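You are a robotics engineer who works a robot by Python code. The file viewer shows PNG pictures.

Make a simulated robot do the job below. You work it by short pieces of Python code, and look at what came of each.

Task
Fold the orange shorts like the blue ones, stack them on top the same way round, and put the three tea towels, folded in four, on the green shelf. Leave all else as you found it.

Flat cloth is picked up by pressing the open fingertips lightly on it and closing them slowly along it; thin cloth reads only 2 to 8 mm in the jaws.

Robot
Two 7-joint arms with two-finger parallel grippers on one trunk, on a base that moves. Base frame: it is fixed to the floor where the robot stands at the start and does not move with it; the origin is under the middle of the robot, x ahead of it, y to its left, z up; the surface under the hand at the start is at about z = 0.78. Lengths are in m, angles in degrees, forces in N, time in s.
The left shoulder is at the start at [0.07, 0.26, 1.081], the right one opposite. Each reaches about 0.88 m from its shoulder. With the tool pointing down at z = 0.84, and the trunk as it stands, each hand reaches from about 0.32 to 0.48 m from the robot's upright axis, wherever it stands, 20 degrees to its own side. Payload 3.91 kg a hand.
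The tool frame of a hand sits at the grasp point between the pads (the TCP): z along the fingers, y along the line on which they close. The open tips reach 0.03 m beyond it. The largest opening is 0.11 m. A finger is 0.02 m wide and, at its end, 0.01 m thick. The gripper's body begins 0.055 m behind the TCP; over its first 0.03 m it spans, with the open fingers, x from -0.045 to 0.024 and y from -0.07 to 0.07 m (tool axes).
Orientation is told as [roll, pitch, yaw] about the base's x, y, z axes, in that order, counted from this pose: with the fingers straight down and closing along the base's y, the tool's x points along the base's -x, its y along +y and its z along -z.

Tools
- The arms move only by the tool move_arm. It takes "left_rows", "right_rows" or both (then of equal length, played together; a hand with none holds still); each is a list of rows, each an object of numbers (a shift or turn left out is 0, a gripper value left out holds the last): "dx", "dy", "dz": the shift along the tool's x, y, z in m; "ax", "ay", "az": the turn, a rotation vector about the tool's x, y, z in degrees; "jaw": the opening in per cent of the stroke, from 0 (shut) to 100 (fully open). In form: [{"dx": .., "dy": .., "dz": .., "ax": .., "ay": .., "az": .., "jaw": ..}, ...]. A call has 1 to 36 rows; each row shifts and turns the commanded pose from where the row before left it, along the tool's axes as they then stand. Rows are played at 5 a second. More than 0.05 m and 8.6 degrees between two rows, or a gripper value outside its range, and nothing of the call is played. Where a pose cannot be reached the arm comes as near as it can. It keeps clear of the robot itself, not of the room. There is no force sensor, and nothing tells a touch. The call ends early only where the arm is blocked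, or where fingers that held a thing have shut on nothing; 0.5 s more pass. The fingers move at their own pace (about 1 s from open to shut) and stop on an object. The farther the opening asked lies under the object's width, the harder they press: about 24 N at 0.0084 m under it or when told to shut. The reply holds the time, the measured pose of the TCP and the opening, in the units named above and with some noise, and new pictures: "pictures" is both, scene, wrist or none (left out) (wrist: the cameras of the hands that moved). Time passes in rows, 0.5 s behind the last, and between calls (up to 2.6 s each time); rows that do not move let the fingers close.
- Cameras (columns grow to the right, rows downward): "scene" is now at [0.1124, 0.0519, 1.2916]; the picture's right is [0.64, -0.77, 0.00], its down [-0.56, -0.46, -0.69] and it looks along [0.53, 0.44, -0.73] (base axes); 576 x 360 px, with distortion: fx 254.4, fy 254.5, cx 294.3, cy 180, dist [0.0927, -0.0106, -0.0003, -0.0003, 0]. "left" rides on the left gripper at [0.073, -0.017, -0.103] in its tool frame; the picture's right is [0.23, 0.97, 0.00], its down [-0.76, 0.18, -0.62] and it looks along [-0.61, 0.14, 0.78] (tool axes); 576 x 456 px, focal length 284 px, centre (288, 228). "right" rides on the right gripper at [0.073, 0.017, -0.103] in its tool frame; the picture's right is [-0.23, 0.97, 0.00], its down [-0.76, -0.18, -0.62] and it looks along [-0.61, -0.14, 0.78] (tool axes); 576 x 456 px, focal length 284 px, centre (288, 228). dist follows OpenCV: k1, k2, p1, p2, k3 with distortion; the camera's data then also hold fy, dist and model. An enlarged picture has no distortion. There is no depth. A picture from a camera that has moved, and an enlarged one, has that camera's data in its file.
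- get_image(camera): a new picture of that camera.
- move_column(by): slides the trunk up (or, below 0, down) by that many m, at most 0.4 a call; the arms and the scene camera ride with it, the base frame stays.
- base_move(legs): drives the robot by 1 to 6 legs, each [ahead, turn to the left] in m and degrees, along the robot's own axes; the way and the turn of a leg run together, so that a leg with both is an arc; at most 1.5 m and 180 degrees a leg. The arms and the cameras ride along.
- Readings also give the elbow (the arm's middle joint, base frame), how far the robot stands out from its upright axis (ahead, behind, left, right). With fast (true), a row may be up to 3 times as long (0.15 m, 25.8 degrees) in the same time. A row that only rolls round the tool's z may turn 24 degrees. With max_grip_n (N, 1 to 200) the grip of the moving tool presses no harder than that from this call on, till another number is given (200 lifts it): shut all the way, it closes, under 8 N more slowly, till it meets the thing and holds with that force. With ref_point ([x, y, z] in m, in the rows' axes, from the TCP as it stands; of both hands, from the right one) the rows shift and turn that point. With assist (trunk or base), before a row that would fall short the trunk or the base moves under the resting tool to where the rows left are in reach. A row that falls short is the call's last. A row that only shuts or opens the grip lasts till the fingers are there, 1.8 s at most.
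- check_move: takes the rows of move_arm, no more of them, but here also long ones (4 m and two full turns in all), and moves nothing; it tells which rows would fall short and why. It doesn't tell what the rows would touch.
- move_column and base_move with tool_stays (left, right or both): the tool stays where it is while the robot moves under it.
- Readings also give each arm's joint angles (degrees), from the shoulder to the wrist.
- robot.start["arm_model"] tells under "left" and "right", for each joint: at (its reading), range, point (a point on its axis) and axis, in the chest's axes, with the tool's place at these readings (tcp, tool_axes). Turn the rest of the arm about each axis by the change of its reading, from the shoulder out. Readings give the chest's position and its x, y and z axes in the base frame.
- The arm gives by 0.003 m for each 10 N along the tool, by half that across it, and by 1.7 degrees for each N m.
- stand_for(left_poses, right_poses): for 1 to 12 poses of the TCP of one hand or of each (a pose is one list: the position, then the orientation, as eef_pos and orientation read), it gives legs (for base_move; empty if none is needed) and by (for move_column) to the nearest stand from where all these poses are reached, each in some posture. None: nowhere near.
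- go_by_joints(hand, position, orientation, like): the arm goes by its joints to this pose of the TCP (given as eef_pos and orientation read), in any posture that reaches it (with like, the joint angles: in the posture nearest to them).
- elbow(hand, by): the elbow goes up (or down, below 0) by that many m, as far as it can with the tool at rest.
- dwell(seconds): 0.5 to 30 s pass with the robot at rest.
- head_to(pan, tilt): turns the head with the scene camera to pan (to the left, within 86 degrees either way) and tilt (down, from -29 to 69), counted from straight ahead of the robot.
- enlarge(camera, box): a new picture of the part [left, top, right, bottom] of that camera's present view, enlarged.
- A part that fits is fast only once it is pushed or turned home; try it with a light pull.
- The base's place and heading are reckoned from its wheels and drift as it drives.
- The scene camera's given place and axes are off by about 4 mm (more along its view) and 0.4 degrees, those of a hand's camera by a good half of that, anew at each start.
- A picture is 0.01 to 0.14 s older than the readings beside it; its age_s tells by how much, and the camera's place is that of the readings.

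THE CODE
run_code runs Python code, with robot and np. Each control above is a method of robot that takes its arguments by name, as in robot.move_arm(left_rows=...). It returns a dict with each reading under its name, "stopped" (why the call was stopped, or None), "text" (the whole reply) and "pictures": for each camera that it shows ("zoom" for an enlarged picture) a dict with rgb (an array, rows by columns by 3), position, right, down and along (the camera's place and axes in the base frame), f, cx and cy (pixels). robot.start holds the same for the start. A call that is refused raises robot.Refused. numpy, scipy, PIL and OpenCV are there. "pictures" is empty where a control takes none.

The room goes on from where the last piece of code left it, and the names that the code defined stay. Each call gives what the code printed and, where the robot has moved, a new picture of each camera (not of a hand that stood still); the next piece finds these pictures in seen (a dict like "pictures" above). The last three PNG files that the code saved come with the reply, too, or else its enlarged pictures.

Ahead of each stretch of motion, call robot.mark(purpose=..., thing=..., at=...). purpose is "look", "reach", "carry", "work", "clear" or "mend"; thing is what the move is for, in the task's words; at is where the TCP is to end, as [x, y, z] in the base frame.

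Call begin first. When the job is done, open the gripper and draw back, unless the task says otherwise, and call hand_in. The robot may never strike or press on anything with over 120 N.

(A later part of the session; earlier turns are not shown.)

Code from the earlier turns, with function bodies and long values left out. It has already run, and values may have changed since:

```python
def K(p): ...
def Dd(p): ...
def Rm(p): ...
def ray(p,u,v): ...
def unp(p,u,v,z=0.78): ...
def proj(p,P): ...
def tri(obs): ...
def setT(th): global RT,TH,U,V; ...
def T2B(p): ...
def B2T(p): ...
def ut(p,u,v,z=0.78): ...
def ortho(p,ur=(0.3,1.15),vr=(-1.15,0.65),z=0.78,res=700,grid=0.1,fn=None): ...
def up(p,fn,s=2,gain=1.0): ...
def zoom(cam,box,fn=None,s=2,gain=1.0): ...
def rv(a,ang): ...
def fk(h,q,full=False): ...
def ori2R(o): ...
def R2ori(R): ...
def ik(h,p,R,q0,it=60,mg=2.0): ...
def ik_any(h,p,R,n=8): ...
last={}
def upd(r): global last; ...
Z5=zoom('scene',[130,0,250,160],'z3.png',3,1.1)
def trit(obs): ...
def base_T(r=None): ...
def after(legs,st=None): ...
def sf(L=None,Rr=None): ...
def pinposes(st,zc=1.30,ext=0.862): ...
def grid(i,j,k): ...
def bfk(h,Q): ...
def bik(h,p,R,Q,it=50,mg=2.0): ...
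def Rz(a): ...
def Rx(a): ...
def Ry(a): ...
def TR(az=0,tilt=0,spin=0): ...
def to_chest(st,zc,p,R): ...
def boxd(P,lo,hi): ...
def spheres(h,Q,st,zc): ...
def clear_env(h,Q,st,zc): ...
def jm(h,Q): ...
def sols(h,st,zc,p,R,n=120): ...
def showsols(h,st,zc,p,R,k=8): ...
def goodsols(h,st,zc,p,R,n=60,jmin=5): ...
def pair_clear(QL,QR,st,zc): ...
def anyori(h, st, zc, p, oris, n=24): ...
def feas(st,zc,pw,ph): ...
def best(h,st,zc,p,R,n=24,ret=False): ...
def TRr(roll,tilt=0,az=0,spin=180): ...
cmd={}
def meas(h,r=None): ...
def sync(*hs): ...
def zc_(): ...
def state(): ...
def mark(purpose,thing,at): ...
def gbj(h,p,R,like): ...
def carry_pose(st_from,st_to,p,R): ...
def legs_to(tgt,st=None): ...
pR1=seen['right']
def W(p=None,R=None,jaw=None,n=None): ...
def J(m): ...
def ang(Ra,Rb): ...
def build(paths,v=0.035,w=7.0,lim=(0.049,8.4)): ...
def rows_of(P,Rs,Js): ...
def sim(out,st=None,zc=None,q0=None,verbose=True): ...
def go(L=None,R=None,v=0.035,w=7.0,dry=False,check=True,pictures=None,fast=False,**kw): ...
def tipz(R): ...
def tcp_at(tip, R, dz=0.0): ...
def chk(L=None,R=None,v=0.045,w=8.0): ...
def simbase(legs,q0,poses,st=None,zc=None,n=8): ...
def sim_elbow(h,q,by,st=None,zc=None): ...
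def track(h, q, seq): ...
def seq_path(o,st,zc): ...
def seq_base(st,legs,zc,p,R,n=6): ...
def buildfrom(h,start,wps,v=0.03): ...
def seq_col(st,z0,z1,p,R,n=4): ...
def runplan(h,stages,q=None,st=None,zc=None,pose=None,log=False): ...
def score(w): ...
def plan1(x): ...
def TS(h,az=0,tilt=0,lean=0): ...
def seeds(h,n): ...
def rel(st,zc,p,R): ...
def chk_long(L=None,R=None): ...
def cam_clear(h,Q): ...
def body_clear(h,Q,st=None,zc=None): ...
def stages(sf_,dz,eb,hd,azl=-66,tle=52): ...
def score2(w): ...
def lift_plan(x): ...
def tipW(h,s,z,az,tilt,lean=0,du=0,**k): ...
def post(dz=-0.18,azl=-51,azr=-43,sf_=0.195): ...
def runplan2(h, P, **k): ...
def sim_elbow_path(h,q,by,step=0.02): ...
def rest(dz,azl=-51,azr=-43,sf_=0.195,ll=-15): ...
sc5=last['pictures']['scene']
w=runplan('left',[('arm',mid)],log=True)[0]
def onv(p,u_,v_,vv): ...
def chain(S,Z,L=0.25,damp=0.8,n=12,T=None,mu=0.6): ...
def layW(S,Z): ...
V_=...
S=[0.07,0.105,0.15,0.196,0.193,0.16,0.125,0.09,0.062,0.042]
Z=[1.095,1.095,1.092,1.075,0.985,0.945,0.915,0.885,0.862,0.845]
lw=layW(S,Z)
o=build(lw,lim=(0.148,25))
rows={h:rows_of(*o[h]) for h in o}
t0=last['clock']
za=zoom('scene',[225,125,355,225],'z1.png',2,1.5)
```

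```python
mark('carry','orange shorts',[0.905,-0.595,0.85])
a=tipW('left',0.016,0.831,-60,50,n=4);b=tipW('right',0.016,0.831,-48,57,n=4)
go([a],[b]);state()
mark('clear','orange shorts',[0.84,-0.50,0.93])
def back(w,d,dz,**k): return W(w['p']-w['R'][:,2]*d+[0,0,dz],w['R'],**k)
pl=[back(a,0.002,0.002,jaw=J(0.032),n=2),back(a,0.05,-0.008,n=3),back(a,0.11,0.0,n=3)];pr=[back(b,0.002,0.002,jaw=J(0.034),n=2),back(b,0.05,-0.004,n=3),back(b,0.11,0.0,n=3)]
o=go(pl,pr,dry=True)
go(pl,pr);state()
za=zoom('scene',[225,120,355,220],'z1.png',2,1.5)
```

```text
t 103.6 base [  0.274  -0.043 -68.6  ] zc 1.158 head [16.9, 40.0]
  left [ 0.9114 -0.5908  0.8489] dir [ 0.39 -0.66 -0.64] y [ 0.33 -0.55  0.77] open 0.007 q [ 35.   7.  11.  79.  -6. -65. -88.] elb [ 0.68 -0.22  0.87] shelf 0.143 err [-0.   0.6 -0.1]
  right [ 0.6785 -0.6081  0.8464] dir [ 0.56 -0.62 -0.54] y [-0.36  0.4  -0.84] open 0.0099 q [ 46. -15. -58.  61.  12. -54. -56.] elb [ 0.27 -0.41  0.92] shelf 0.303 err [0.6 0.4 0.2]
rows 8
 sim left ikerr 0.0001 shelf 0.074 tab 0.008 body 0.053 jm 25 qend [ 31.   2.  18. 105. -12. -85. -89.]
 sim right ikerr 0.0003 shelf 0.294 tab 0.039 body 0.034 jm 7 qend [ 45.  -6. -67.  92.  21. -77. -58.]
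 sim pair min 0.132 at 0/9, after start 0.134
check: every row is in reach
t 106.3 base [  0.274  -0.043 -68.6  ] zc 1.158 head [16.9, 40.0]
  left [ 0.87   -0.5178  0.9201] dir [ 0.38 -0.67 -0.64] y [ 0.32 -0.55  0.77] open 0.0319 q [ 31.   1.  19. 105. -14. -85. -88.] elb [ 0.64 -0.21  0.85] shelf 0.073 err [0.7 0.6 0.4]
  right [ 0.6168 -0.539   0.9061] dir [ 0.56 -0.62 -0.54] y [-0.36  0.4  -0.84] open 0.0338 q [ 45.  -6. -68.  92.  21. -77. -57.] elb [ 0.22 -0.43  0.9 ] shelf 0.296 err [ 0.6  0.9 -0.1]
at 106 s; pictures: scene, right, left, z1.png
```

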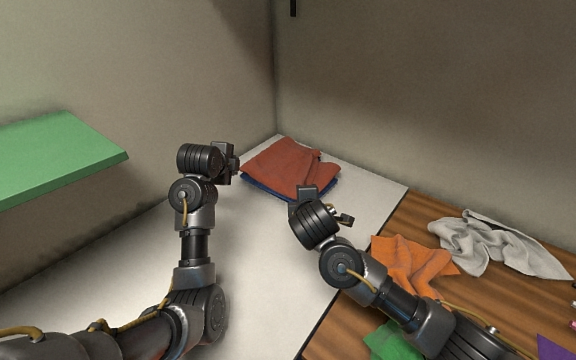

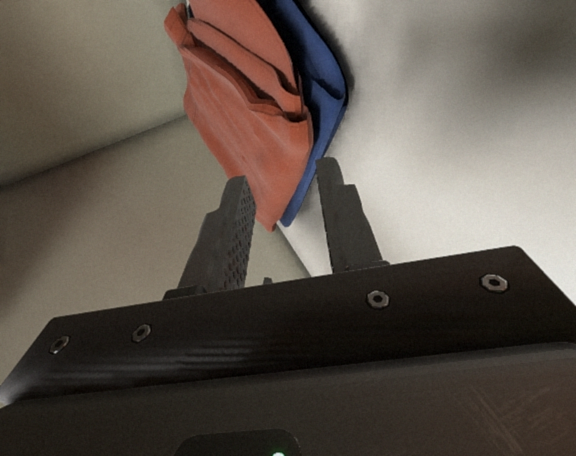

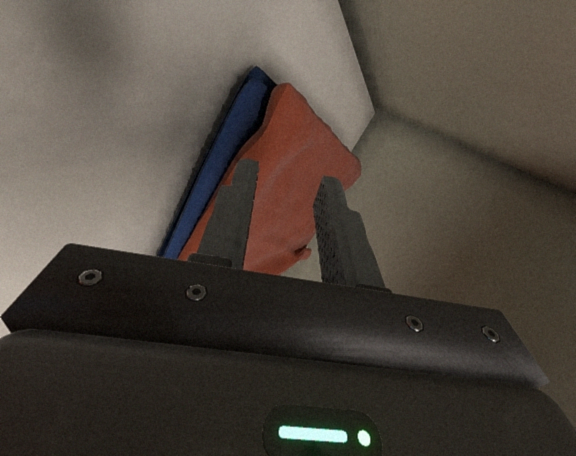

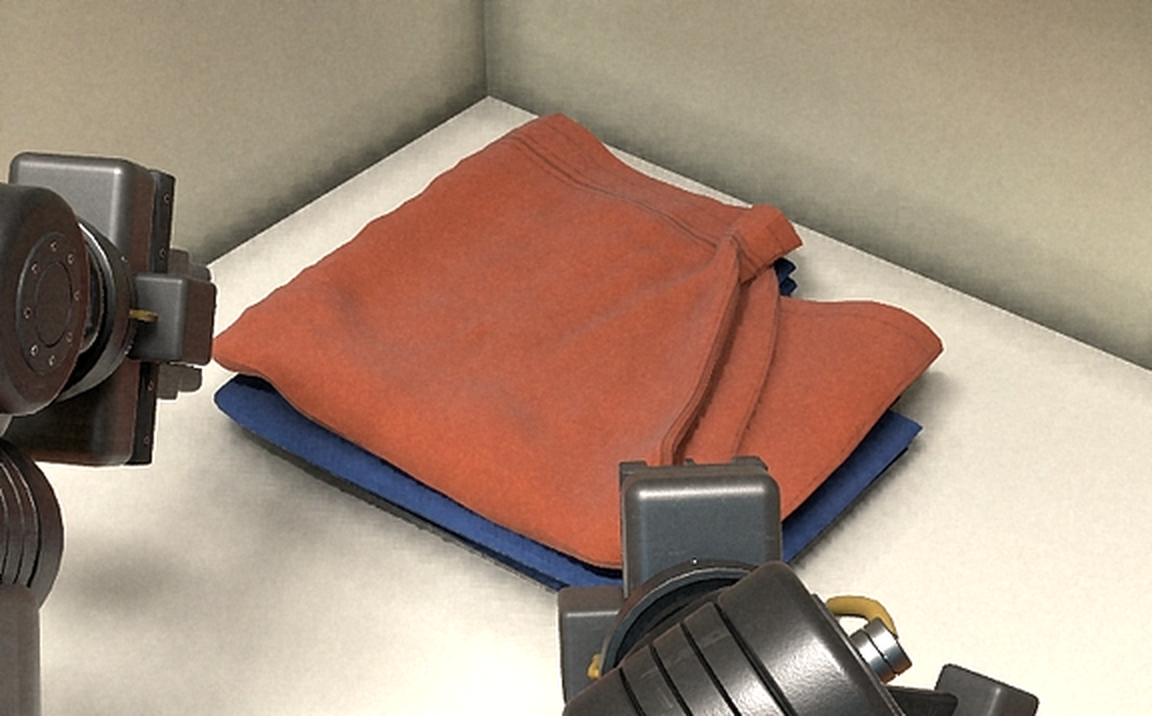

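```python
q=np.array(last['left_joint angles']);print([clear_env('left',q,base_T(),z)[0].round(3) for z in np.arange(1.16,1.43,0.04)])
mark('clear','orange shorts',cmd['left']['p']+[0,0,0.25])
upd(robot.move_column(by=0.25));sync();state()
za=zoom('scene',[215,150,345,260],'z1.png',2,1.4)
ortho(za,ur=(0.55,1.1),vr=(-0.98,-0.45),z=0.83,res=1400,grid=0.05,fn='o1.png')
o=ortho(Z5,ur=(0.44,1.1),vr=(0.15,0.55),z=0.79,res=1500,grid=0.05,fn='o2.png')
```

```text
[array([0.073]), array([0.05]), array([0.03]), array([0.026]), array([0.03]), array([0.037]), array([0.058])]
t 110.0 base [  0.274  -0.043 -68.6  ] zc 1.409 head [16.9, 40.0]
  left [ 0.8697 -0.5185  1.1692] dir [ 0.38 -0.67 -0.64] y [ 0.32 -0.55  0.77] open 0.0319 q [ 31.   1.  19. 105. -15. -85. -87.] elb [ 0.64 -0.21  1.1 ] shelf 0.063 err [0. 0. 0.]
  right [ 0.6167 -0.5397  1.1548] dir [ 0.56 -0.62 -0.54] y [-0.36  0.4  -0.84] open 0.0338 q [ 45.  -6. -68.  92.  22. -77. -58.] elb [ 0.22 -0.43  1.15] shelf 0.286 err [0. 0. 0.]
at 110 s; pictures: scene, right, left, z1.png, o1.png, o2.png
```

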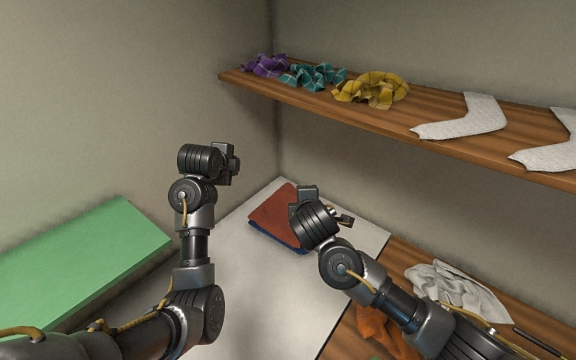

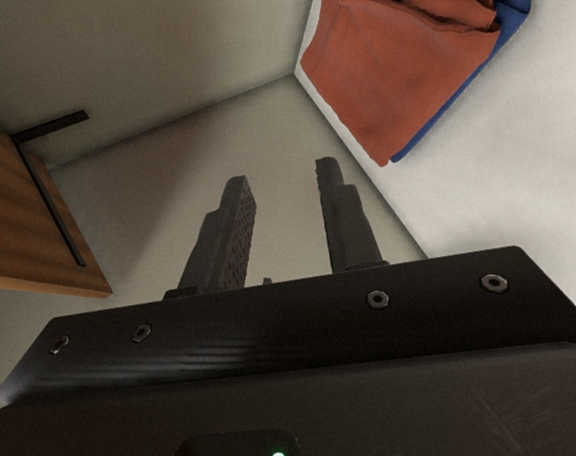

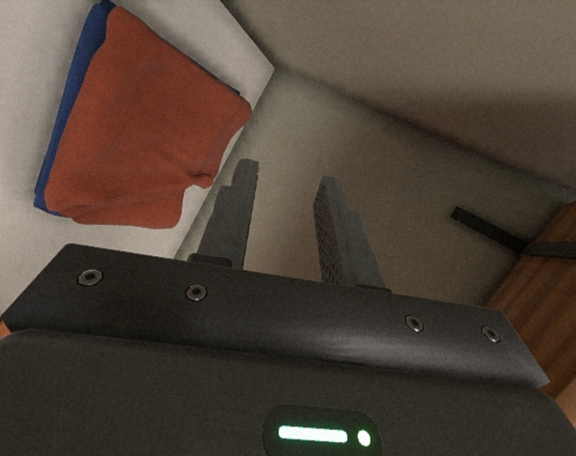

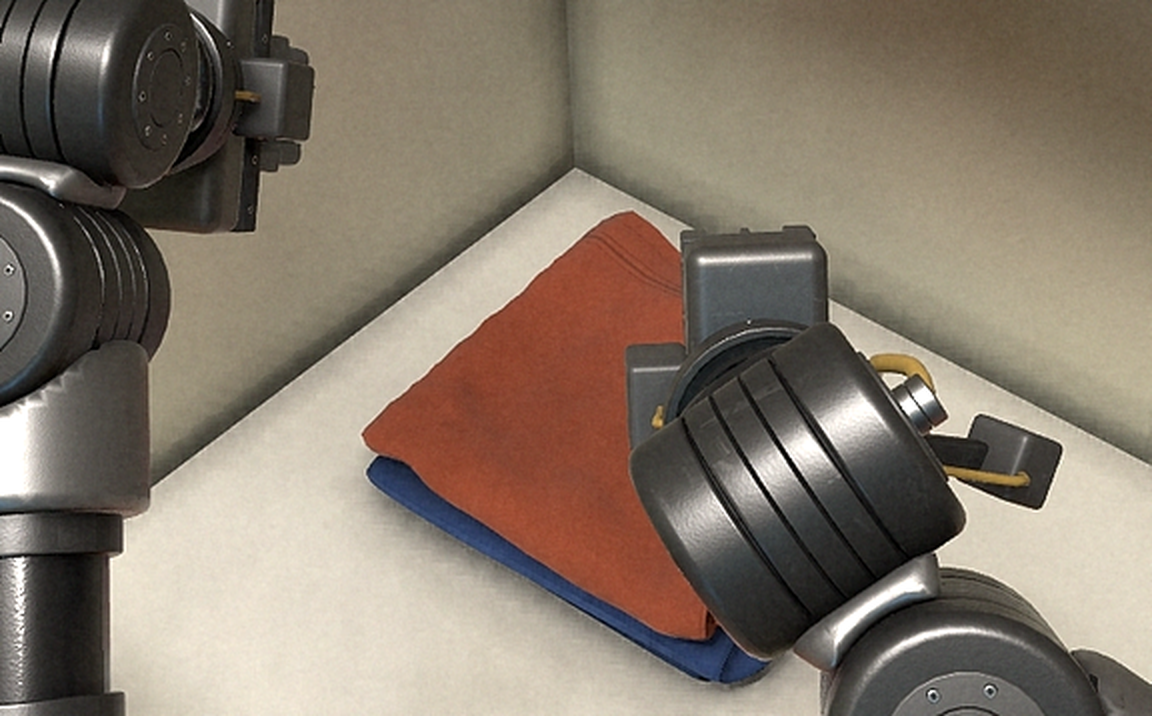

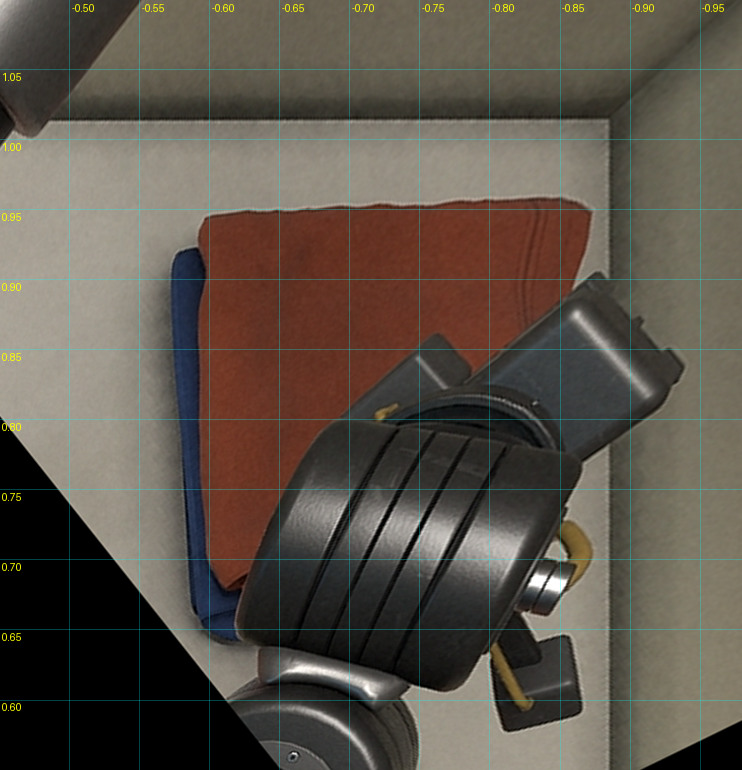

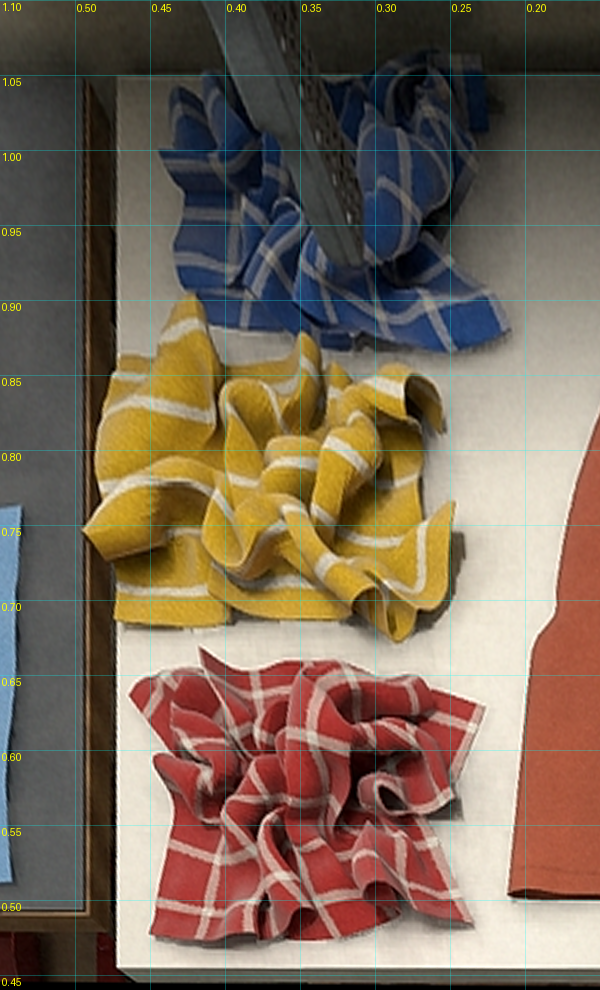

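```python
zs=zoom('scene',[225,30,425,130],'z1.png',2,1.4)
s6=seen['scene']
print('shelf corner',trit([(s6,218,74),(sc5,203,5)]))
for z in(1.37,): print([ut(s6,*a,z) for a in((240,68),(290,66),(280,80),(345,82),(333,92),(408,92))])
```

```text
shelf corner (array([ 1.0426, -0.655 ,  1.363 ]), [[np.float64(-0.3), np.float64(0.0)], [np.float64(0.4), np.float64(0.0)]])
[array([ 1.0167, -0.724 ,  1.37  ]), array([ 0.9079, -0.8417,  1.37  ]), array([ 0.8497, -0.7246,  1.37  ]), array([ 0.6936, -0.8252,  1.37  ]), array([ 0.6819, -0.7433,  1.37  ]), array([ 0.5278, -0.855 ,  1.37  ])]
at 110 s; pictures: z1.png
```

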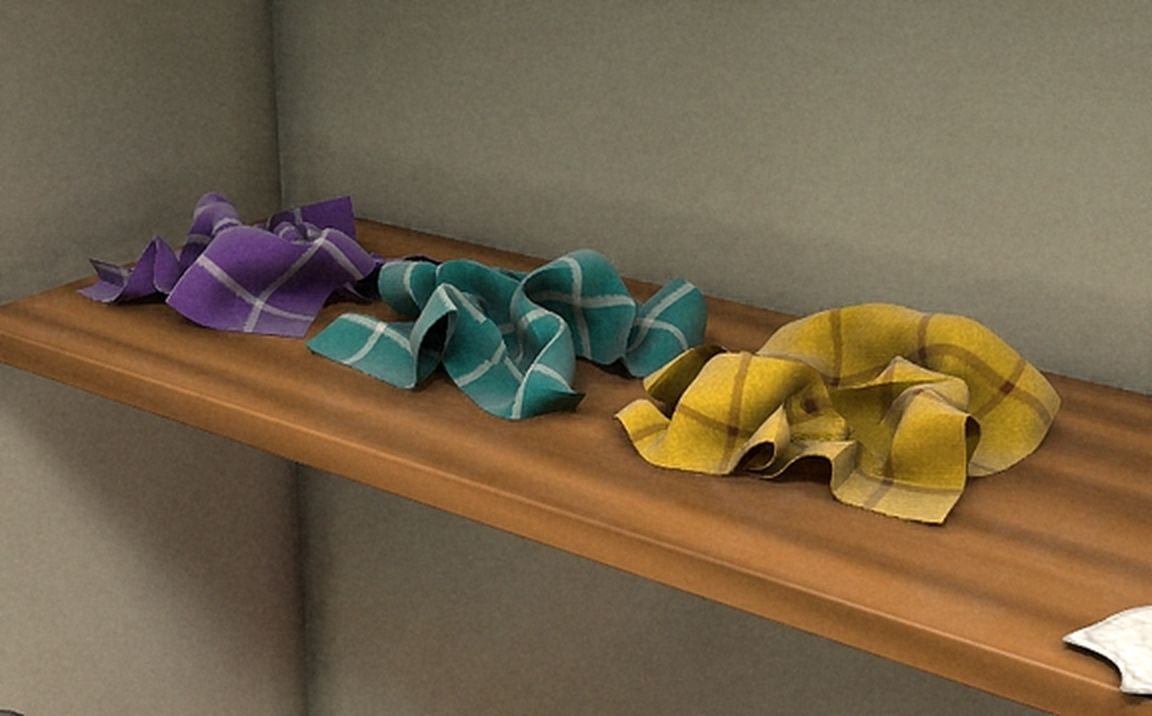

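```python
_go=go
def go(L=None,R=None,v=0.035,w=7.0,dry=False,fast=False,shelf=0.012,**kw):
    if not dry:
        paths={h:x for h,x in(('left',L),('right',R)) if x};o=build(paths,v,w,(0.148,25) if fast else (0.049,8.4));Q=sim(o,verbose=False)
        for h in o:
            cs,ct=clear_env(h,Q[h],base_T(),zc_())
            if cs[1:].min()<shelf or ct[1:].min()<0.004: sim(o);raise RuntimeError('too near the furniture: '+h)
    return _go(L,R,v=v,w=w,dry=dry,fast=fast,**kw)
G=[0.08,0.05,30];ZC=zc_()
preL=([0.50,0.43,0.92],TS('left',10,15,-8));preR=([0.50,0.25,0.92],TS('right',15,12,8))
tL=rel(G,ZC,*preL);tR=rel(G,ZC,*preR);print(tL[0],tR[0])
pl=[W([0.72,-0.50,1.08],TS('left',-72,35,-4)),W(tL[0],tL[1],J(0.036))];pr=[W([0.50,-0.50,1.06],TS('right',-65,35,4)),W(tR[0],tR[1],J(0.036))]
o=go(pl,pr,v=0.045,w=8,dry=True)
lg=[[-0.24,85],[0,13.6]];print(after(lg))
for h in('left','right'):runplan(h,[('arm',dict(left=pl,right=pr)),('ride',lg),('arm',dict(left=[W([0.495,0.432,0.81],TS('left',0,0,-5))],right=[W([0.5,0.255,0.81],TS('right',0,0,5))]))],log=True)
```

```text
[ 0.58706788 -0.51473965  0.92      ] [ 0.40909173 -0.48782329  0.92      ]
rows 9
 sim left ikerr 0.0000 shelf 0.062 tab 0.142 body 0.030 jm 10 qend [ 18. -12.   4.  84. -21. -90. -89.]
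 sim right ikerr 0.0001 shelf 0.285 tab 0.175 body 0.021 jm 17 qend [ 14.  -2. -44.  95.  35. -93. -65.]
 sim pair min 0.120 at 9/10, after start 0.120
check: left hand would fall short: row 9 (row 9: the arm would meet the robot's body; short by 0.043 m and 5.0 degrees; the last pose is in reach with the trunk moved by -0.25 m; with assist the robot looks for a place from which the rows are in reach)
[ 0.078  0.054 30.   ]
    left arm [  0.27  -0.04 -68.6 ] 1.41 [ 0.     0.073  0.03  10.189  0.168] [ 18. -12.   3.  84. -21. -90. -89.] elb [ 0.52 -0.17  1.07]
    left ride [ 0.08  0.05 30.  ] 1.41 [ 0.     0.032  0.03  10.833  0.172] [ 18. -12.   3.  84. -21. -90. -89.] elb [0.17 0.32 1.07]
    left arm [ 0.08  0.05 30.  ] 1.41 [ 0.     0.282  0.033 13.498  0.076] [ 29.  -6.  -9.  48. -18. -79. -91.] elb [0.21 0.38 1.09]
    right arm [  0.27  -0.04 -68.6 ] 1.41 [ 0.     0.297  0.021 17.092  0.175] [ 14.  -2. -44.  95.  35. -93. -65.] elb [ 0.13 -0.29  1.05]
    right ride [ 0.08  0.05 30.  ] 1.41 [ 0.     0.18   0.03  21.22   0.175] [ 14.  -2. -44.  95.  35. -93. -65.] elb [ 0.35 -0.05  1.05]
    right arm [ 0.08  0.05 30.  ] 1.41 [0.    0.277 0.028 7.848 0.076] [ 13. -15. -22.  67.  32. -79. -66.] elb [0.31 0.01 1.06]
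at 110 s; pictures: scene
```

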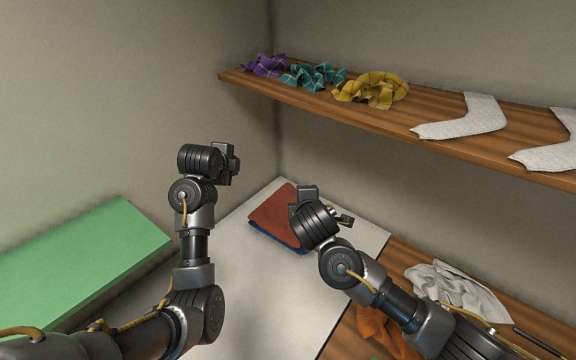

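```python
def tst(pL,RL_,pR,RR_,Gs=G):
    a=rel(Gs,ZC,pL,RL_);b=rel(Gs,ZC,pR,RR_)
    return chk([W([0.72,-0.50,1.08],TS('left',-72,35,-4)),W(a[0],a[1])],[W([0.50,-0.50,1.06],TS('right',-65,35,4)),W(b[0],b[1])])[1][:200]
print(1,tst([0.50,0.43,0.92],TS('left',10,15,-8),[0.55,0.1,0.92],TS('right',15,12,8)))
print(2,tst([0.50,0.43,0.92],TS('left',10,15,-20),[0.50,0.25,0.92],TS('right',15,12,8)))
print(3,tst([0.50,0.43,0.92],TS('left',25,15,-8),[0.50,0.25,0.92],TS('right',15,12,8)))
print(4,tst([0.50,0.43,0.92],TS('left',10,5,-8),[0.50,0.25,0.92],TS('right',15,12,8)))
print(5,tst([0.50,0.43,0.92],TS('left',10,15,-8),[0.50,0.25,0.92],TS('right',15,12,20)))
print(6,tst([0.47,0.46,0.92],TS('left',10,15,-8),[0.50,0.25,0.92],TS('right',15,12,8)))
```

```text
1 every row is in reach
2 every row is in reach
3 every row is in reach
4 every row is in reach
5 every row is in reach
6 every row is in reach
at 110 s; pictures: scene
```

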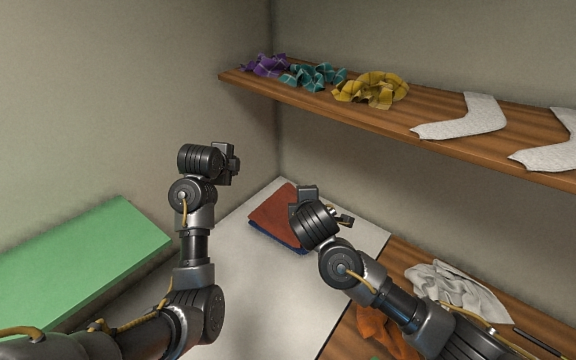

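```python
preL=([0.50,0.44,0.92],TS('left',10,12,-15));preR=([0.50,0.245,0.92],TS('right',15,12,15))
tL=rel(G,ZC,*preL);tR=rel(G,ZC,*preR)
pl=[W([0.72,-0.50,1.08],TS('left',-72,35,-8)),W(tL[0],tL[1],J(0.036))];pr=[W([0.50,-0.50,1.06],TS('right',-65,35,8)),W(tR[0],tR[1],J(0.036))]
mark('reach','red tea towel',preL[0])
go(pl,pr,v=0.045,w=8)
w=runplan('left',[('ride',lg)],log=True)[0];assert w[1]>0.02
upd(robot.base_move(legs=lg));sync()
upd(robot.head_to(pan=0,tilt=58));state()
sc6=last['pictures']['scene']
za=zoom('scene',[190,90,400,290],'z1.png',2,1.2)
```

```text
check: left hand would fall short: row 9 (row 9: the arm would meet the robot's body; short by 0.04 m and 6.0 degrees; another posture of the arm reaches the last pose; with assist the robot looks for a place from which the rows are in reach)
Traceback (most recent call last):
  File "code70", line 6, in <module>
    go(pl,pr,v=0.045,w=8)
    ~~^^^^^^^^^^^^^^^^^^^
  File "code68", line 9, in go
    return _go(L,R,v=v,w=w,dry=dry,fast=fast,**kw)
  File "code21", line 57, in go
    if 'every row is in reach' not in c: raise RuntimeError('not in reach')
                                         ^^^^^^^^^^^^^^^^^^^^^^^^^^^^^^^^^^
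RuntimeError: not in reach
at 110 s; pictures: scene
```

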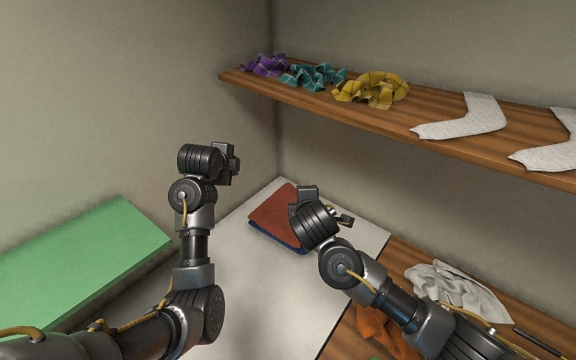

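```python
pl=[W([0.73,-0.50,1.08],TS('left',-72,35,-8)),W(tL[0]+[0.025,0,0.02],tL[1],J(0.036)),W(tL[0],n=2)];pr=[W([0.49,-0.50,1.05],TS('right',-65,35,8)),W(tR[0]+[0,0,0.01],tR[1],J(0.036)),W(tR[0],n=2)]
print(chk(pl,pr))
mark('reach','red tea towel',preL[0])
go(pl,pr,v=0.045,w=8)
w=runplan('left',[('ride',lg)],log=True)[0];assert w[1]>0.02
upd(robot.base_move(legs=lg));sync()
upd(robot.head_to(pan=0,tilt=58));state()
sc6=last['pictures']['scene']
za=zoom('scene',[190,90,400,290],'z1.png',2,1.2)
```

```text
(11, "left hand would fall short: row 10, 11 (row 10: the arm would meet the robot's body; short by 0.018 m and 0.0 degrees; another posture of the arm reaches the last pose; with assist the robot looks for a place from which the rows are in reach)")
check: left hand would fall short: row 10, 11 (row 10: the arm would meet the robot's body; short by 0.018 m and 0.0 degrees; another posture of the arm reaches the last pose; with assist the robot looks for a place from which the rows are in reach)
Traceback (most recent call last):
  File "code71", line 5, in <module>
    go(pl,pr,v=0.045,w=8)
    ~~^^^^^^^^^^^^^^^^^^^
  File "code68", line 9, in go
    return _go(L,R,v=v,w=w,dry=dry,fast=fast,**kw)
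  File "code21", line 57, in go
    if 'every row is in reach' not in c: raise RuntimeError('not in reach')
                                         ^^^^^^^^^^^^^^^^^^^^^^^^^^^^^^^^^^
RuntimeError: not in reach
at 110 s; pictures: scene
```

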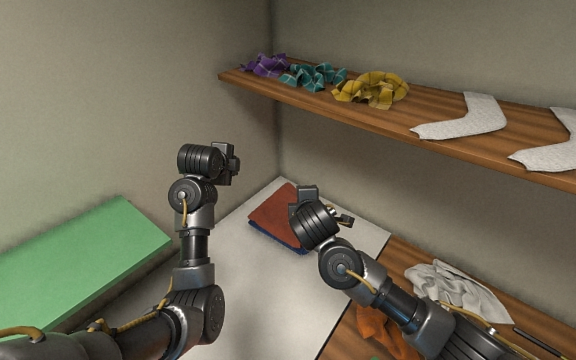

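```python
far=rel(G,ZC,[0.55,0.0,0.92],TS('right',15,12,8))
prf=[W([0.42,-0.50,1.05],TS('right',-65,35,8)),W(far[0],far[1]),W(far[0],n=2)]
print('right far',chk(pl,prf))
print('no jaw',chk([W(x['p'],x['R'],None,x['n']) for x in pl],[W(x['p'],x['R'],None,x['n']) for x in pr]))
for k in range(2):print('again',chk(pl,pr))
o=build(dict(left=pl,right=pr),0.045,8);Q=sim(o);print(Q['left'][-4:].round(),Q['right'][-4:].round())
```

```text
right far (17, "left hand would fall short: row 16, 17 (row 16: the arm would meet the robot's body; short by 0.008 m and 0.0 degrees; another posture of the arm reaches the last pose; with assist the robot looks for a place from which the rows are in reach)")
no jaw (11, 'every row is in reach')
again (11, "left hand would fall short: row 10, 11 (row 10: the arm would meet the robot's body; short by 0.018 m and 0.0 degrees; another posture of the arm reaches the last pose; with assist the robot looks for a place from which the rows are in reach)")
again (11, "left hand would fall short: row 10, 11 (row 10: the arm would meet the robot's body; short by 0.018 m and 0.0 degrees; another posture of the arm reaches the last pose; with assist the robot looks for a place from which the rows are in reach)")
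 sim left ikerr 0.0003 shelf 0.062 tab 0.142 body 0.022 jm 6 qend [ 22. -16.  15.  80. -21. -95. -97.]
 sim right ikerr 0.0002 shelf 0.285 tab 0.174 body 0.027 jm 16 qend [  7.  -7. -32.  98.  30. -88. -72.]
 sim pair min 0.127 at 4/12, after start 0.127
[[  22.  -17.   20.   88.  -21.  -97.  -99.]
 [  24.  -16.   19.   81.  -21.  -98. -100.]
 [  23.  -16.   17.   80.  -21.  -96.  -98.]
 [  22.  -16.   15.   80.  -21.  -95.  -97.]] [[  9.  -2. -39. 102.  31. -89. -68.]
 [  8.  -6. -33. 100.  31. -90. -71.]
 [  7.  -6. -32.  99.  31. -89. -71.]
 [  7.  -7. -32.  98.  30. -88. -72.]]
at 110 s; pictures: scene
```

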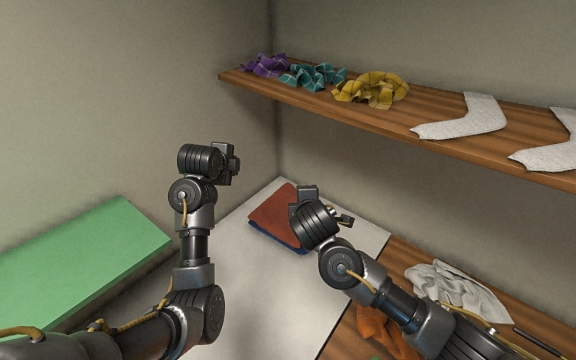

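```python
ok=None
for azl,ll,azm in((25,-8,-55),(30,-5,-50),(30,-10,-45),(35,0,-45)):
    preL=([0.49,0.445,0.92],TS('left',azl,12,ll));preR=([0.50,0.24,0.92],TS('right',10,12,10))
    tL=rel(G,ZC,*preL);tR=rel(G,ZC,*preR)
    pl=[W([0.73,-0.50,1.08],TS('left',azm,35,0)),W(tL[0],tL[1],J(0.036))];pr=[W([0.49,-0.50,1.05],TS('right',-68,35,5)),W(tR[0],tR[1],J(0.036))]
    c=chk(pl,pr);Q=sim(build(dict(left=pl,right=pr),0.045,8),verbose=False);print(azl,ll,c,Q['left'][-1].round(),Q['right'][-1].round(),clear_env('left',Q['left'],base_T(),zc_())[0].min())
    if 'every' in c[1]: ok=1;break
assert ok
mark('reach','red tea towel',preL[0])
go(pl,pr,v=0.045,w=8)
w=runplan('left',[('ride',lg)],log=True)[0];assert w[1]>0.02
upd(robot.base_move(legs=lg));sync()
upd(robot.head_to(pan=0,tilt=58));state()
sc6=last['pictures']['scene']
za=zoom('scene',[190,90,400,290],'z1.png',2,1.2)
```

```text
25 -8 (9, 'every row is in reach') [ 17.  -9.  -1.  86. -11. -91. -80.] [ 13.  -1. -45.  97.  39. -93. -63.] 0.06177760412636895
    left ride [ 0.08  0.05 30.  ] 1.41 [ 0.     0.029  0.035 13.633  0.175] [ 18.  -9.   1.  85. -23. -92. -70.] elb [0.16 0.33 1.06]
t 119.8 base [ 0.074  0.052 29.3  ] zc 1.408 head [0.0, 58.0]
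  left [0.4893 0.4418 0.9209] dir [ 0.24 -0.04 -0.97] y [0.88 0.42 0.21] open 0.035 q [ 18.  -9.   1.  85. -23. -92. -70.] elb [0.16 0.33 1.06] shelf 0.285 err [ 0.4 -0.1 -0.1]
  right [0.4965 0.2362 0.9217] dir [ 0.18  0.2  -0.96] y [-0.97 -0.12 -0.2 ] open 0.0369 q [ 12.  -0. -44.  98.  35. -93. -59.] elb [ 0.34 -0.07  1.04] shelf 0.274 err [0.  0.1 0. ]
at 120 s; pictures: scene, right, left, z1.png
```

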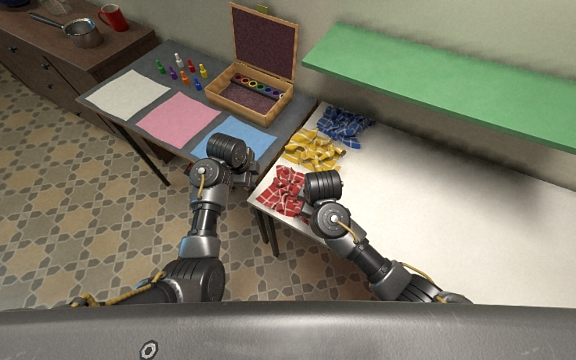

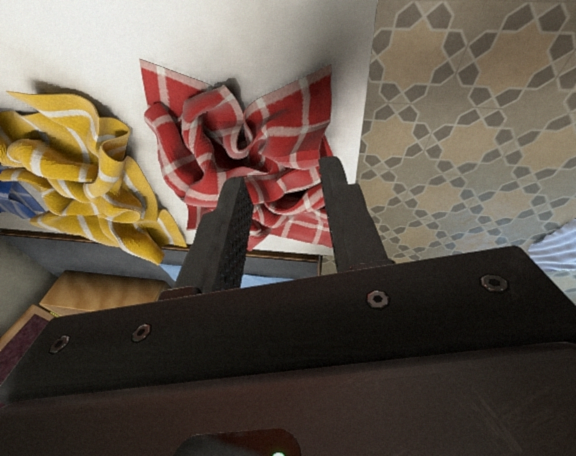

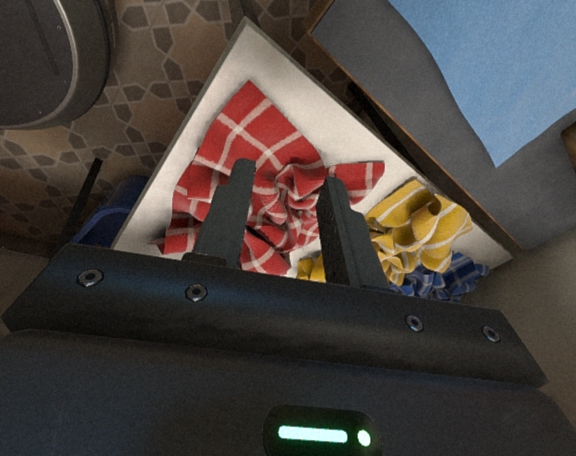

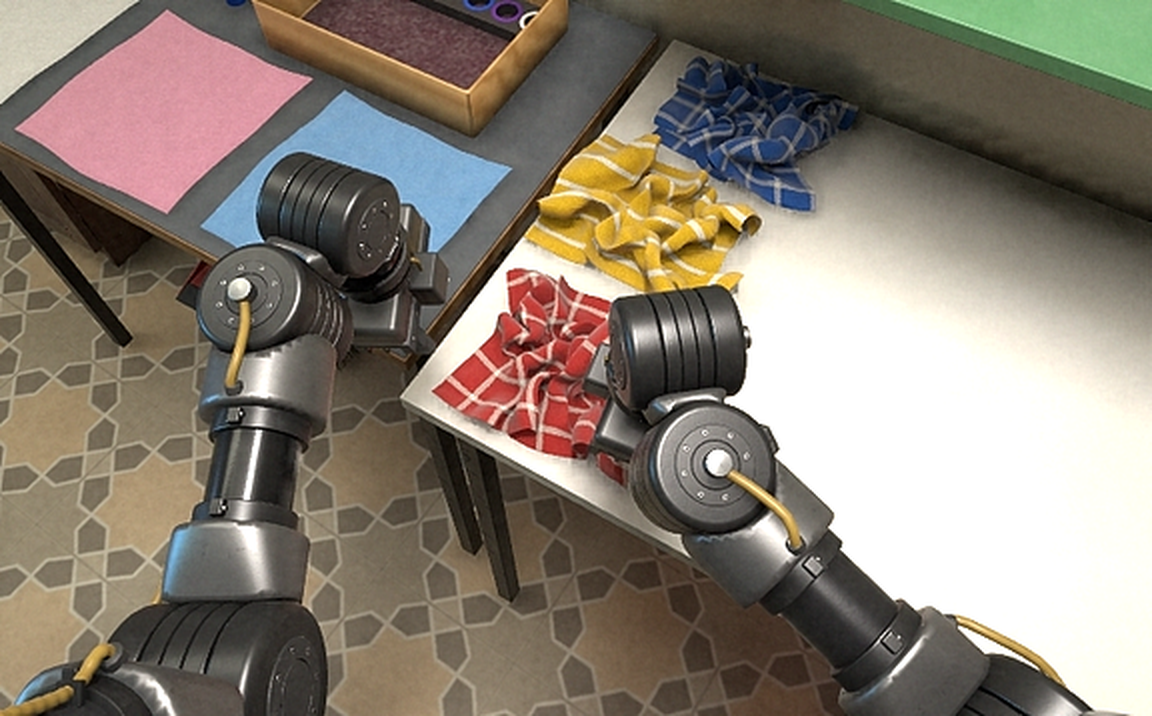

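```python
pL=seen['left'];pR=seen['right']
zl=zoom('left',[140,50,400,280],'z1.png',2,1.3);zr=zoom('right',[110,40,370,260],'z2.png',2,1.2)
print('table corner',trit([(pL,247,17),(za,402/2,398/2)]),ut(za,402/2,398/2),ut(za,675/2,41/2))
print('near left',trit([(pL,250,79),(za,433/2,392/2)]),trit([(pL,250,79),(Z5,532/3,1006/3)]))
print('near right',trit([(pR,331,64),(pL,150,244)]),trit([(pR,331,64),(pR1,222,236)]),trit([(pR,331,64),(Z5,1027/3,991/3)]))
print('far right',trit([(pR,140,59),(Z5,1076/3,715/3)]),'far left',trit([(pL,384,161),(za,507/2,271/2)]))
ortho(za,ur=(0.44,1.1),vr=(0.1,0.55),z=0.79,res=1400,grid=0.05,fn='o2.png');
```

```text
table corner (array([0.4655, 0.4715, 0.7769]), [[np.float64(3.7), np.float64(5.7)], [np.float64(-1.4), np.float64(1.4)]]) [0.4682 0.4694 0.78  ] [1.0701 0.459  0.78  ]
near left (array([0.4842, 0.4433, 0.7869]), [[np.float64(2.1), np.float64(2.3)], [np.float64(-0.7), np.float64(0.9)]]) (array([0.4775, 0.4467, 0.7946]), [[np.float64(-2.3), np.float64(-3.2)], [np.float64(0.5), np.float64(-1.8)]])
near right (array([0.4866, 0.2259, 0.7837]), [[np.float64(-1.8), np.float64(0.4)], [np.float64(-1.2), np.float64(-0.3)]]) (array([0.4858, 0.2253, 0.7988]), [[np.float64(-2.1), np.float64(8.5)], [np.float64(6.4), np.float64(-0.6)]]) (array([0.4859, 0.2317, 0.7818]), [[np.float64(-0.7), np.float64(7.8)], [np.float64(3.9), np.float64(0.9)]])
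far right (array([0.8165, 0.3029, 0.5358]), [[np.float64(0.5), np.float64(4.0)], [np.float64(3.0), np.float64(1.1)]]) far left (array([0.6471, 0.4555, 0.7812]), [[np.float64(3.8), np.float64(1.3)], [np.float64(0.1), np.float64(1.9)]])
at 120 s; pictures: z1.png, z2.png, o2.png
```

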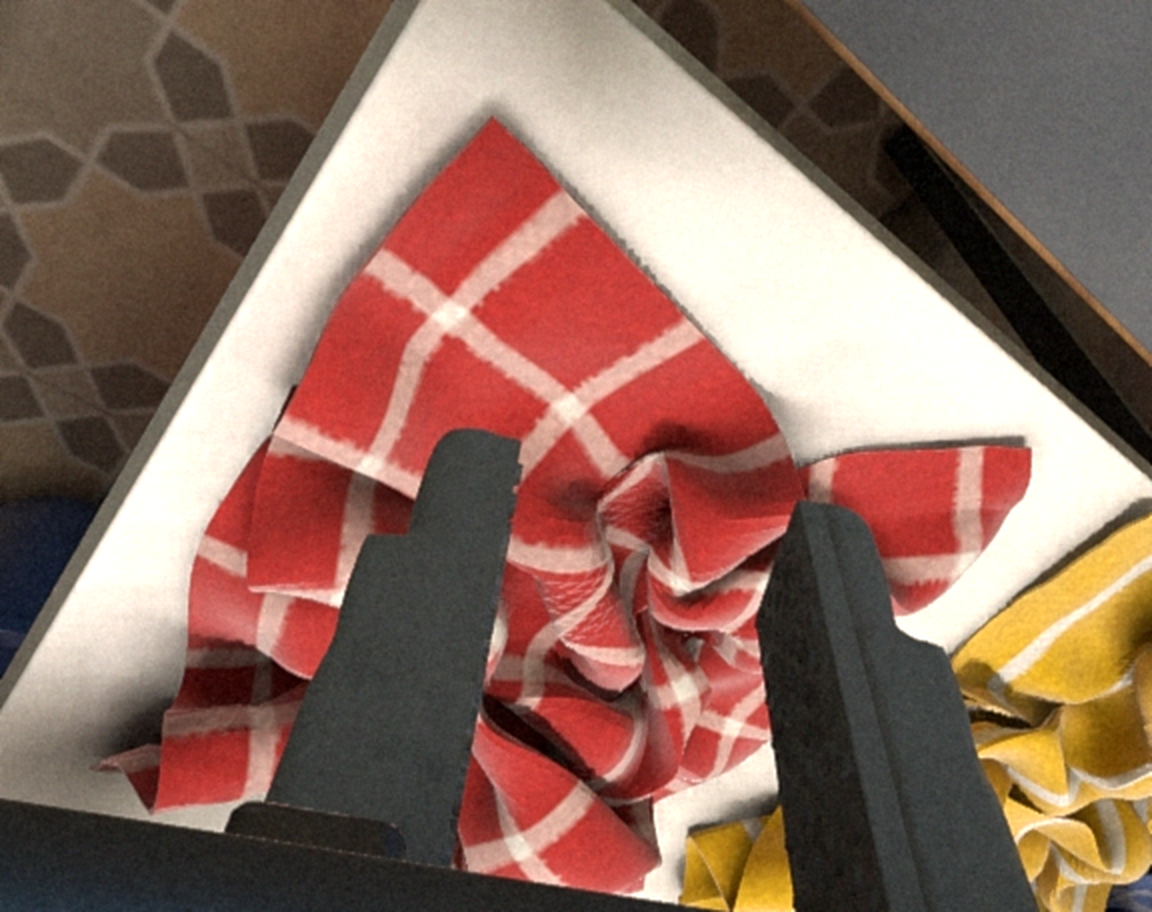

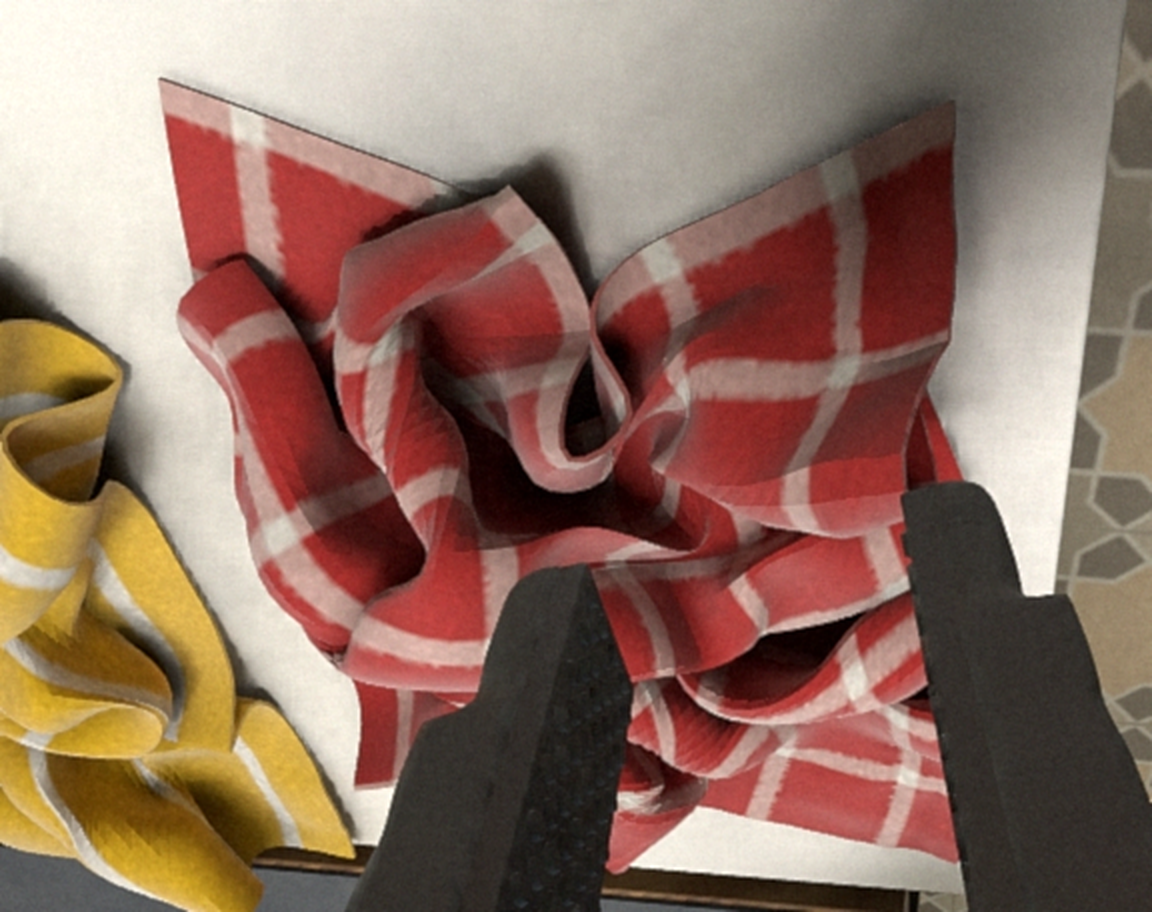

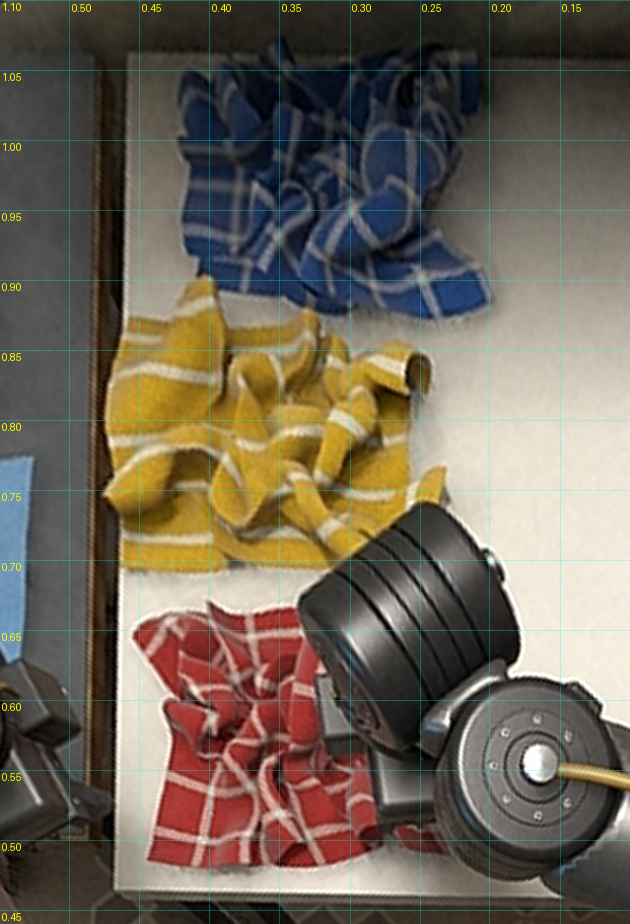

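```python
print(ut(pL,250,79,0.787),ut(pL,222,112,0.787),ut(pL,302,130,0.783),ut(pR,331,64,0.783),ut(pR,329,130,0.786),ut(pR,250,103,0.79))
RL=TS('left',6,0,-3);RR=TS('right',0,0,3)
gL=np.array([0.504,0.425,0.8095]);gR=np.array([0.508,0.248,0.8095])
pl=[W(gL+[-0.003,0.003,0.03],RL,J(0.031)),W(gL+[0,0,0.008],n=2)];pr=[W(gR+[-0.003,-0.003,0.03],RR,J(0.031)),W(gR+[0,0,0.008],n=2)]
o=go(pl+[W(gL,n=1)],pr+[W(gR,n=1)],dry=True)
mark('reach','red tea towel',gL)
go(pl,pr);state()
zl=zoom('left',[190,90,400,270],'z1.png',1.5,1.3);zr=zoom('right',[190,90,400,270],'z2.png',1.5,1.2)
```

```text
[0.4821 0.4438 0.787 ] [0.4776 0.4106 0.787 ] [0.5441 0.4332 0.783 ] [0.4854 0.2259 0.783 ] [0.4863 0.2766 0.786 ] [0.5494 0.2495 0.79  ]
rows 7
 sim left ikerr 0.0001 shelf 0.270 tab 0.075 body 0.035 jm 14 qend [ 31.  -5. -13.  46. -22. -76. -78.]
 sim right ikerr 0.0000 shelf 0.265 tab 0.075 body 0.027 jm 9 qend [ 15. -14. -24.  65.  29. -81. -63.]
 sim pair min 0.093 at 7/8, after start 0.093
check: every row is in reach
t 122.6 base [ 0.074  0.052 29.3  ] zc 1.407 head [0.0, 58.0]
  left [0.5041 0.4249 0.8173] dir [ 0.   -0.05 -1.  ] y [ 0.99  0.11 -0.  ] open 0.0319 q [ 30.  -5. -12.  49. -23. -79. -77.] elb [0.21 0.38 1.1 ] shelf 0.273 err [ 0.1 -0.1 -0.2]
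  right [0.5078 0.2477 0.8173] dir [ 0.    0.05 -1.  ] y [-1. -0. -0.] open 0.0308 q [ 16.  -8. -24.  69. -12. -84. -24.] elb [ 0.34 -0.02  1.06] shelf 0.268 err [-0.2 -0.3 -0.2]
at 123 s; pictures: scene, right, left, z1.png, z2.png
```

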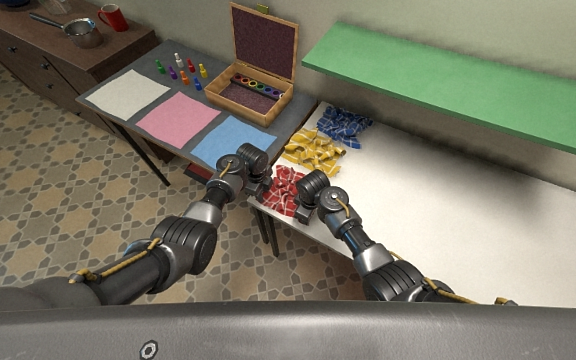

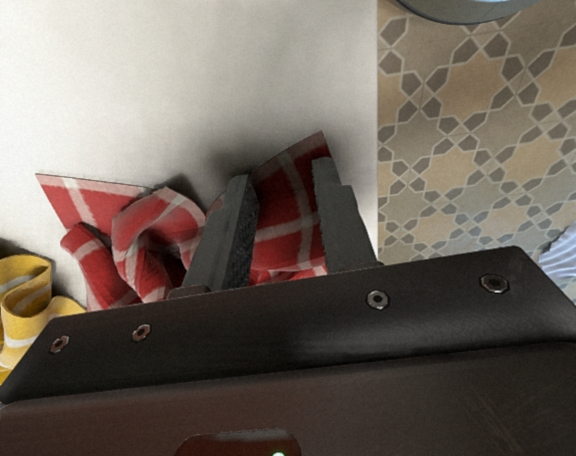

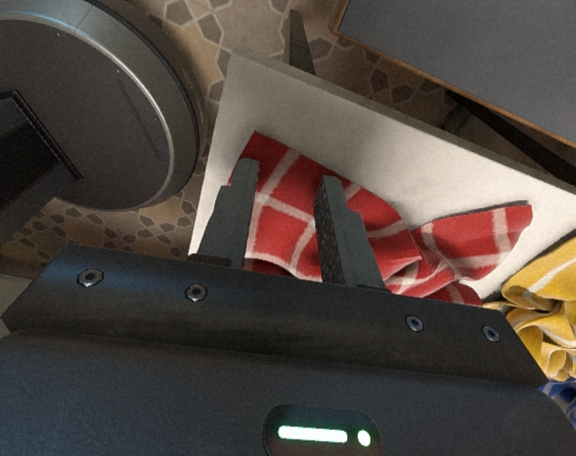

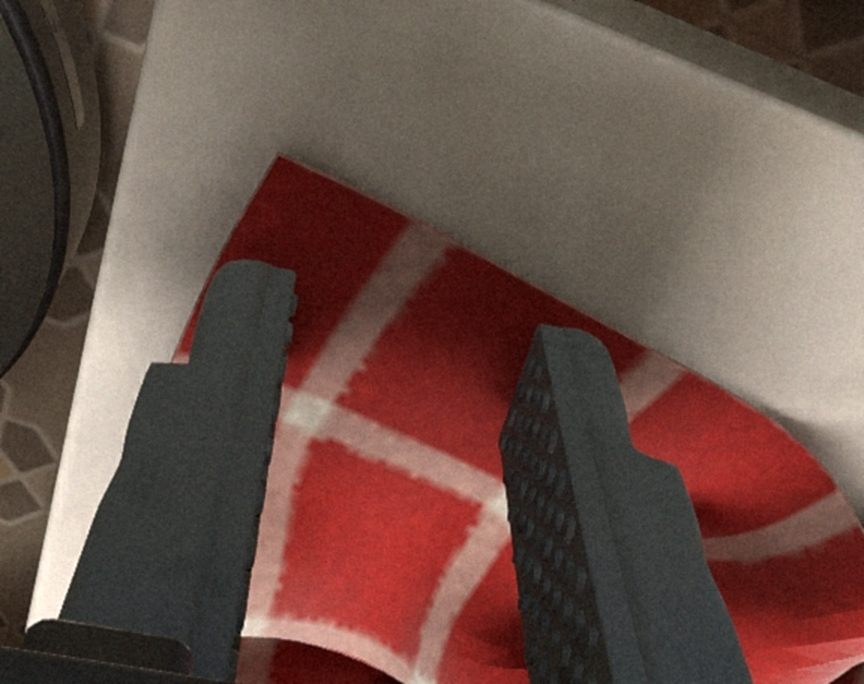

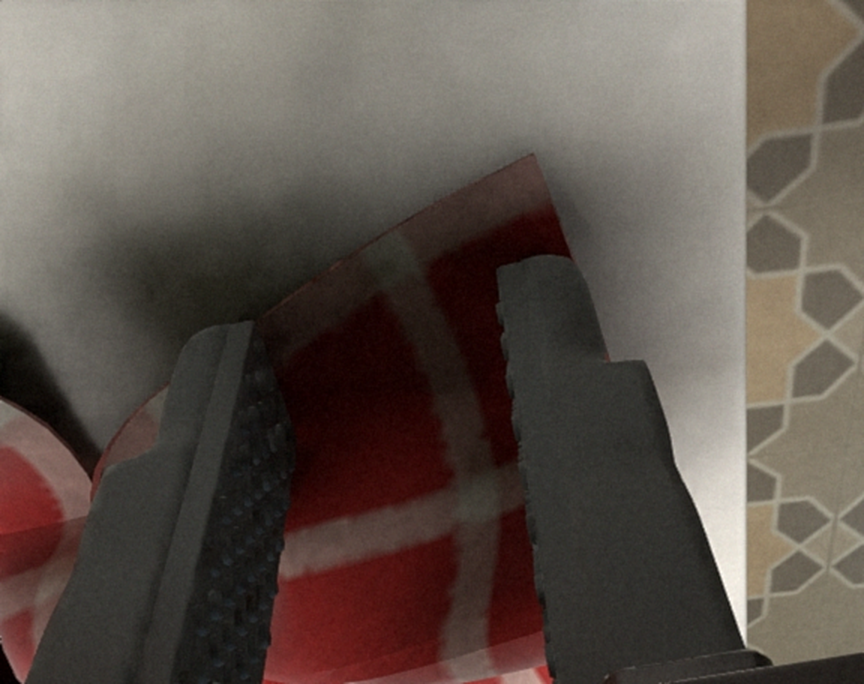

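```python
mark('work','red tea towel',gL)
def pinch(gL,gR,n=4,end=0.008):
    L=[W(gL,n=2),W(jaw=J(end),n=n),W(jaw=0,n=1)] if gL is not None else None
    R_=[W(gR,n=2),W(jaw=J(end),n=n),W(jaw=0,n=1)] if gR is not None else None
    return go(L,R_)
pinch(gL,gR);state()
zl=zoom('left',[190,90,400,270],'z1.png',1.5,1.3);zr=zoom('right',[190,90,400,270],'z2.png',1.5,1.2)
```

```text
t 130.1 base [ 0.074  0.052 29.3  ] zc 1.407 head [0.0, 58.0]
  left [0.5037 0.4253 0.811 ] dir [ 0.   -0.06 -1.  ] y [ 0.99  0.11 -0.  ] open 0.0 q [ 30.  -5. -13.  46. -23. -77. -77.] elb [0.22 0.38 1.1 ] shelf 0.274 err [-0.3  0.3  1.5]
  right [0.5079 0.2483 0.8121] dir [-0.    0.06 -1.  ] y [-1. -0.  0.] open 0.0 q [ 16.  -8. -24.  68. -12. -83. -24.] elb [ 0.35 -0.02  1.06] shelf 0.269 err [-0.1  0.3  2.6]
at 130 s; pictures: scene, right, left, z1.png, z2.png
```

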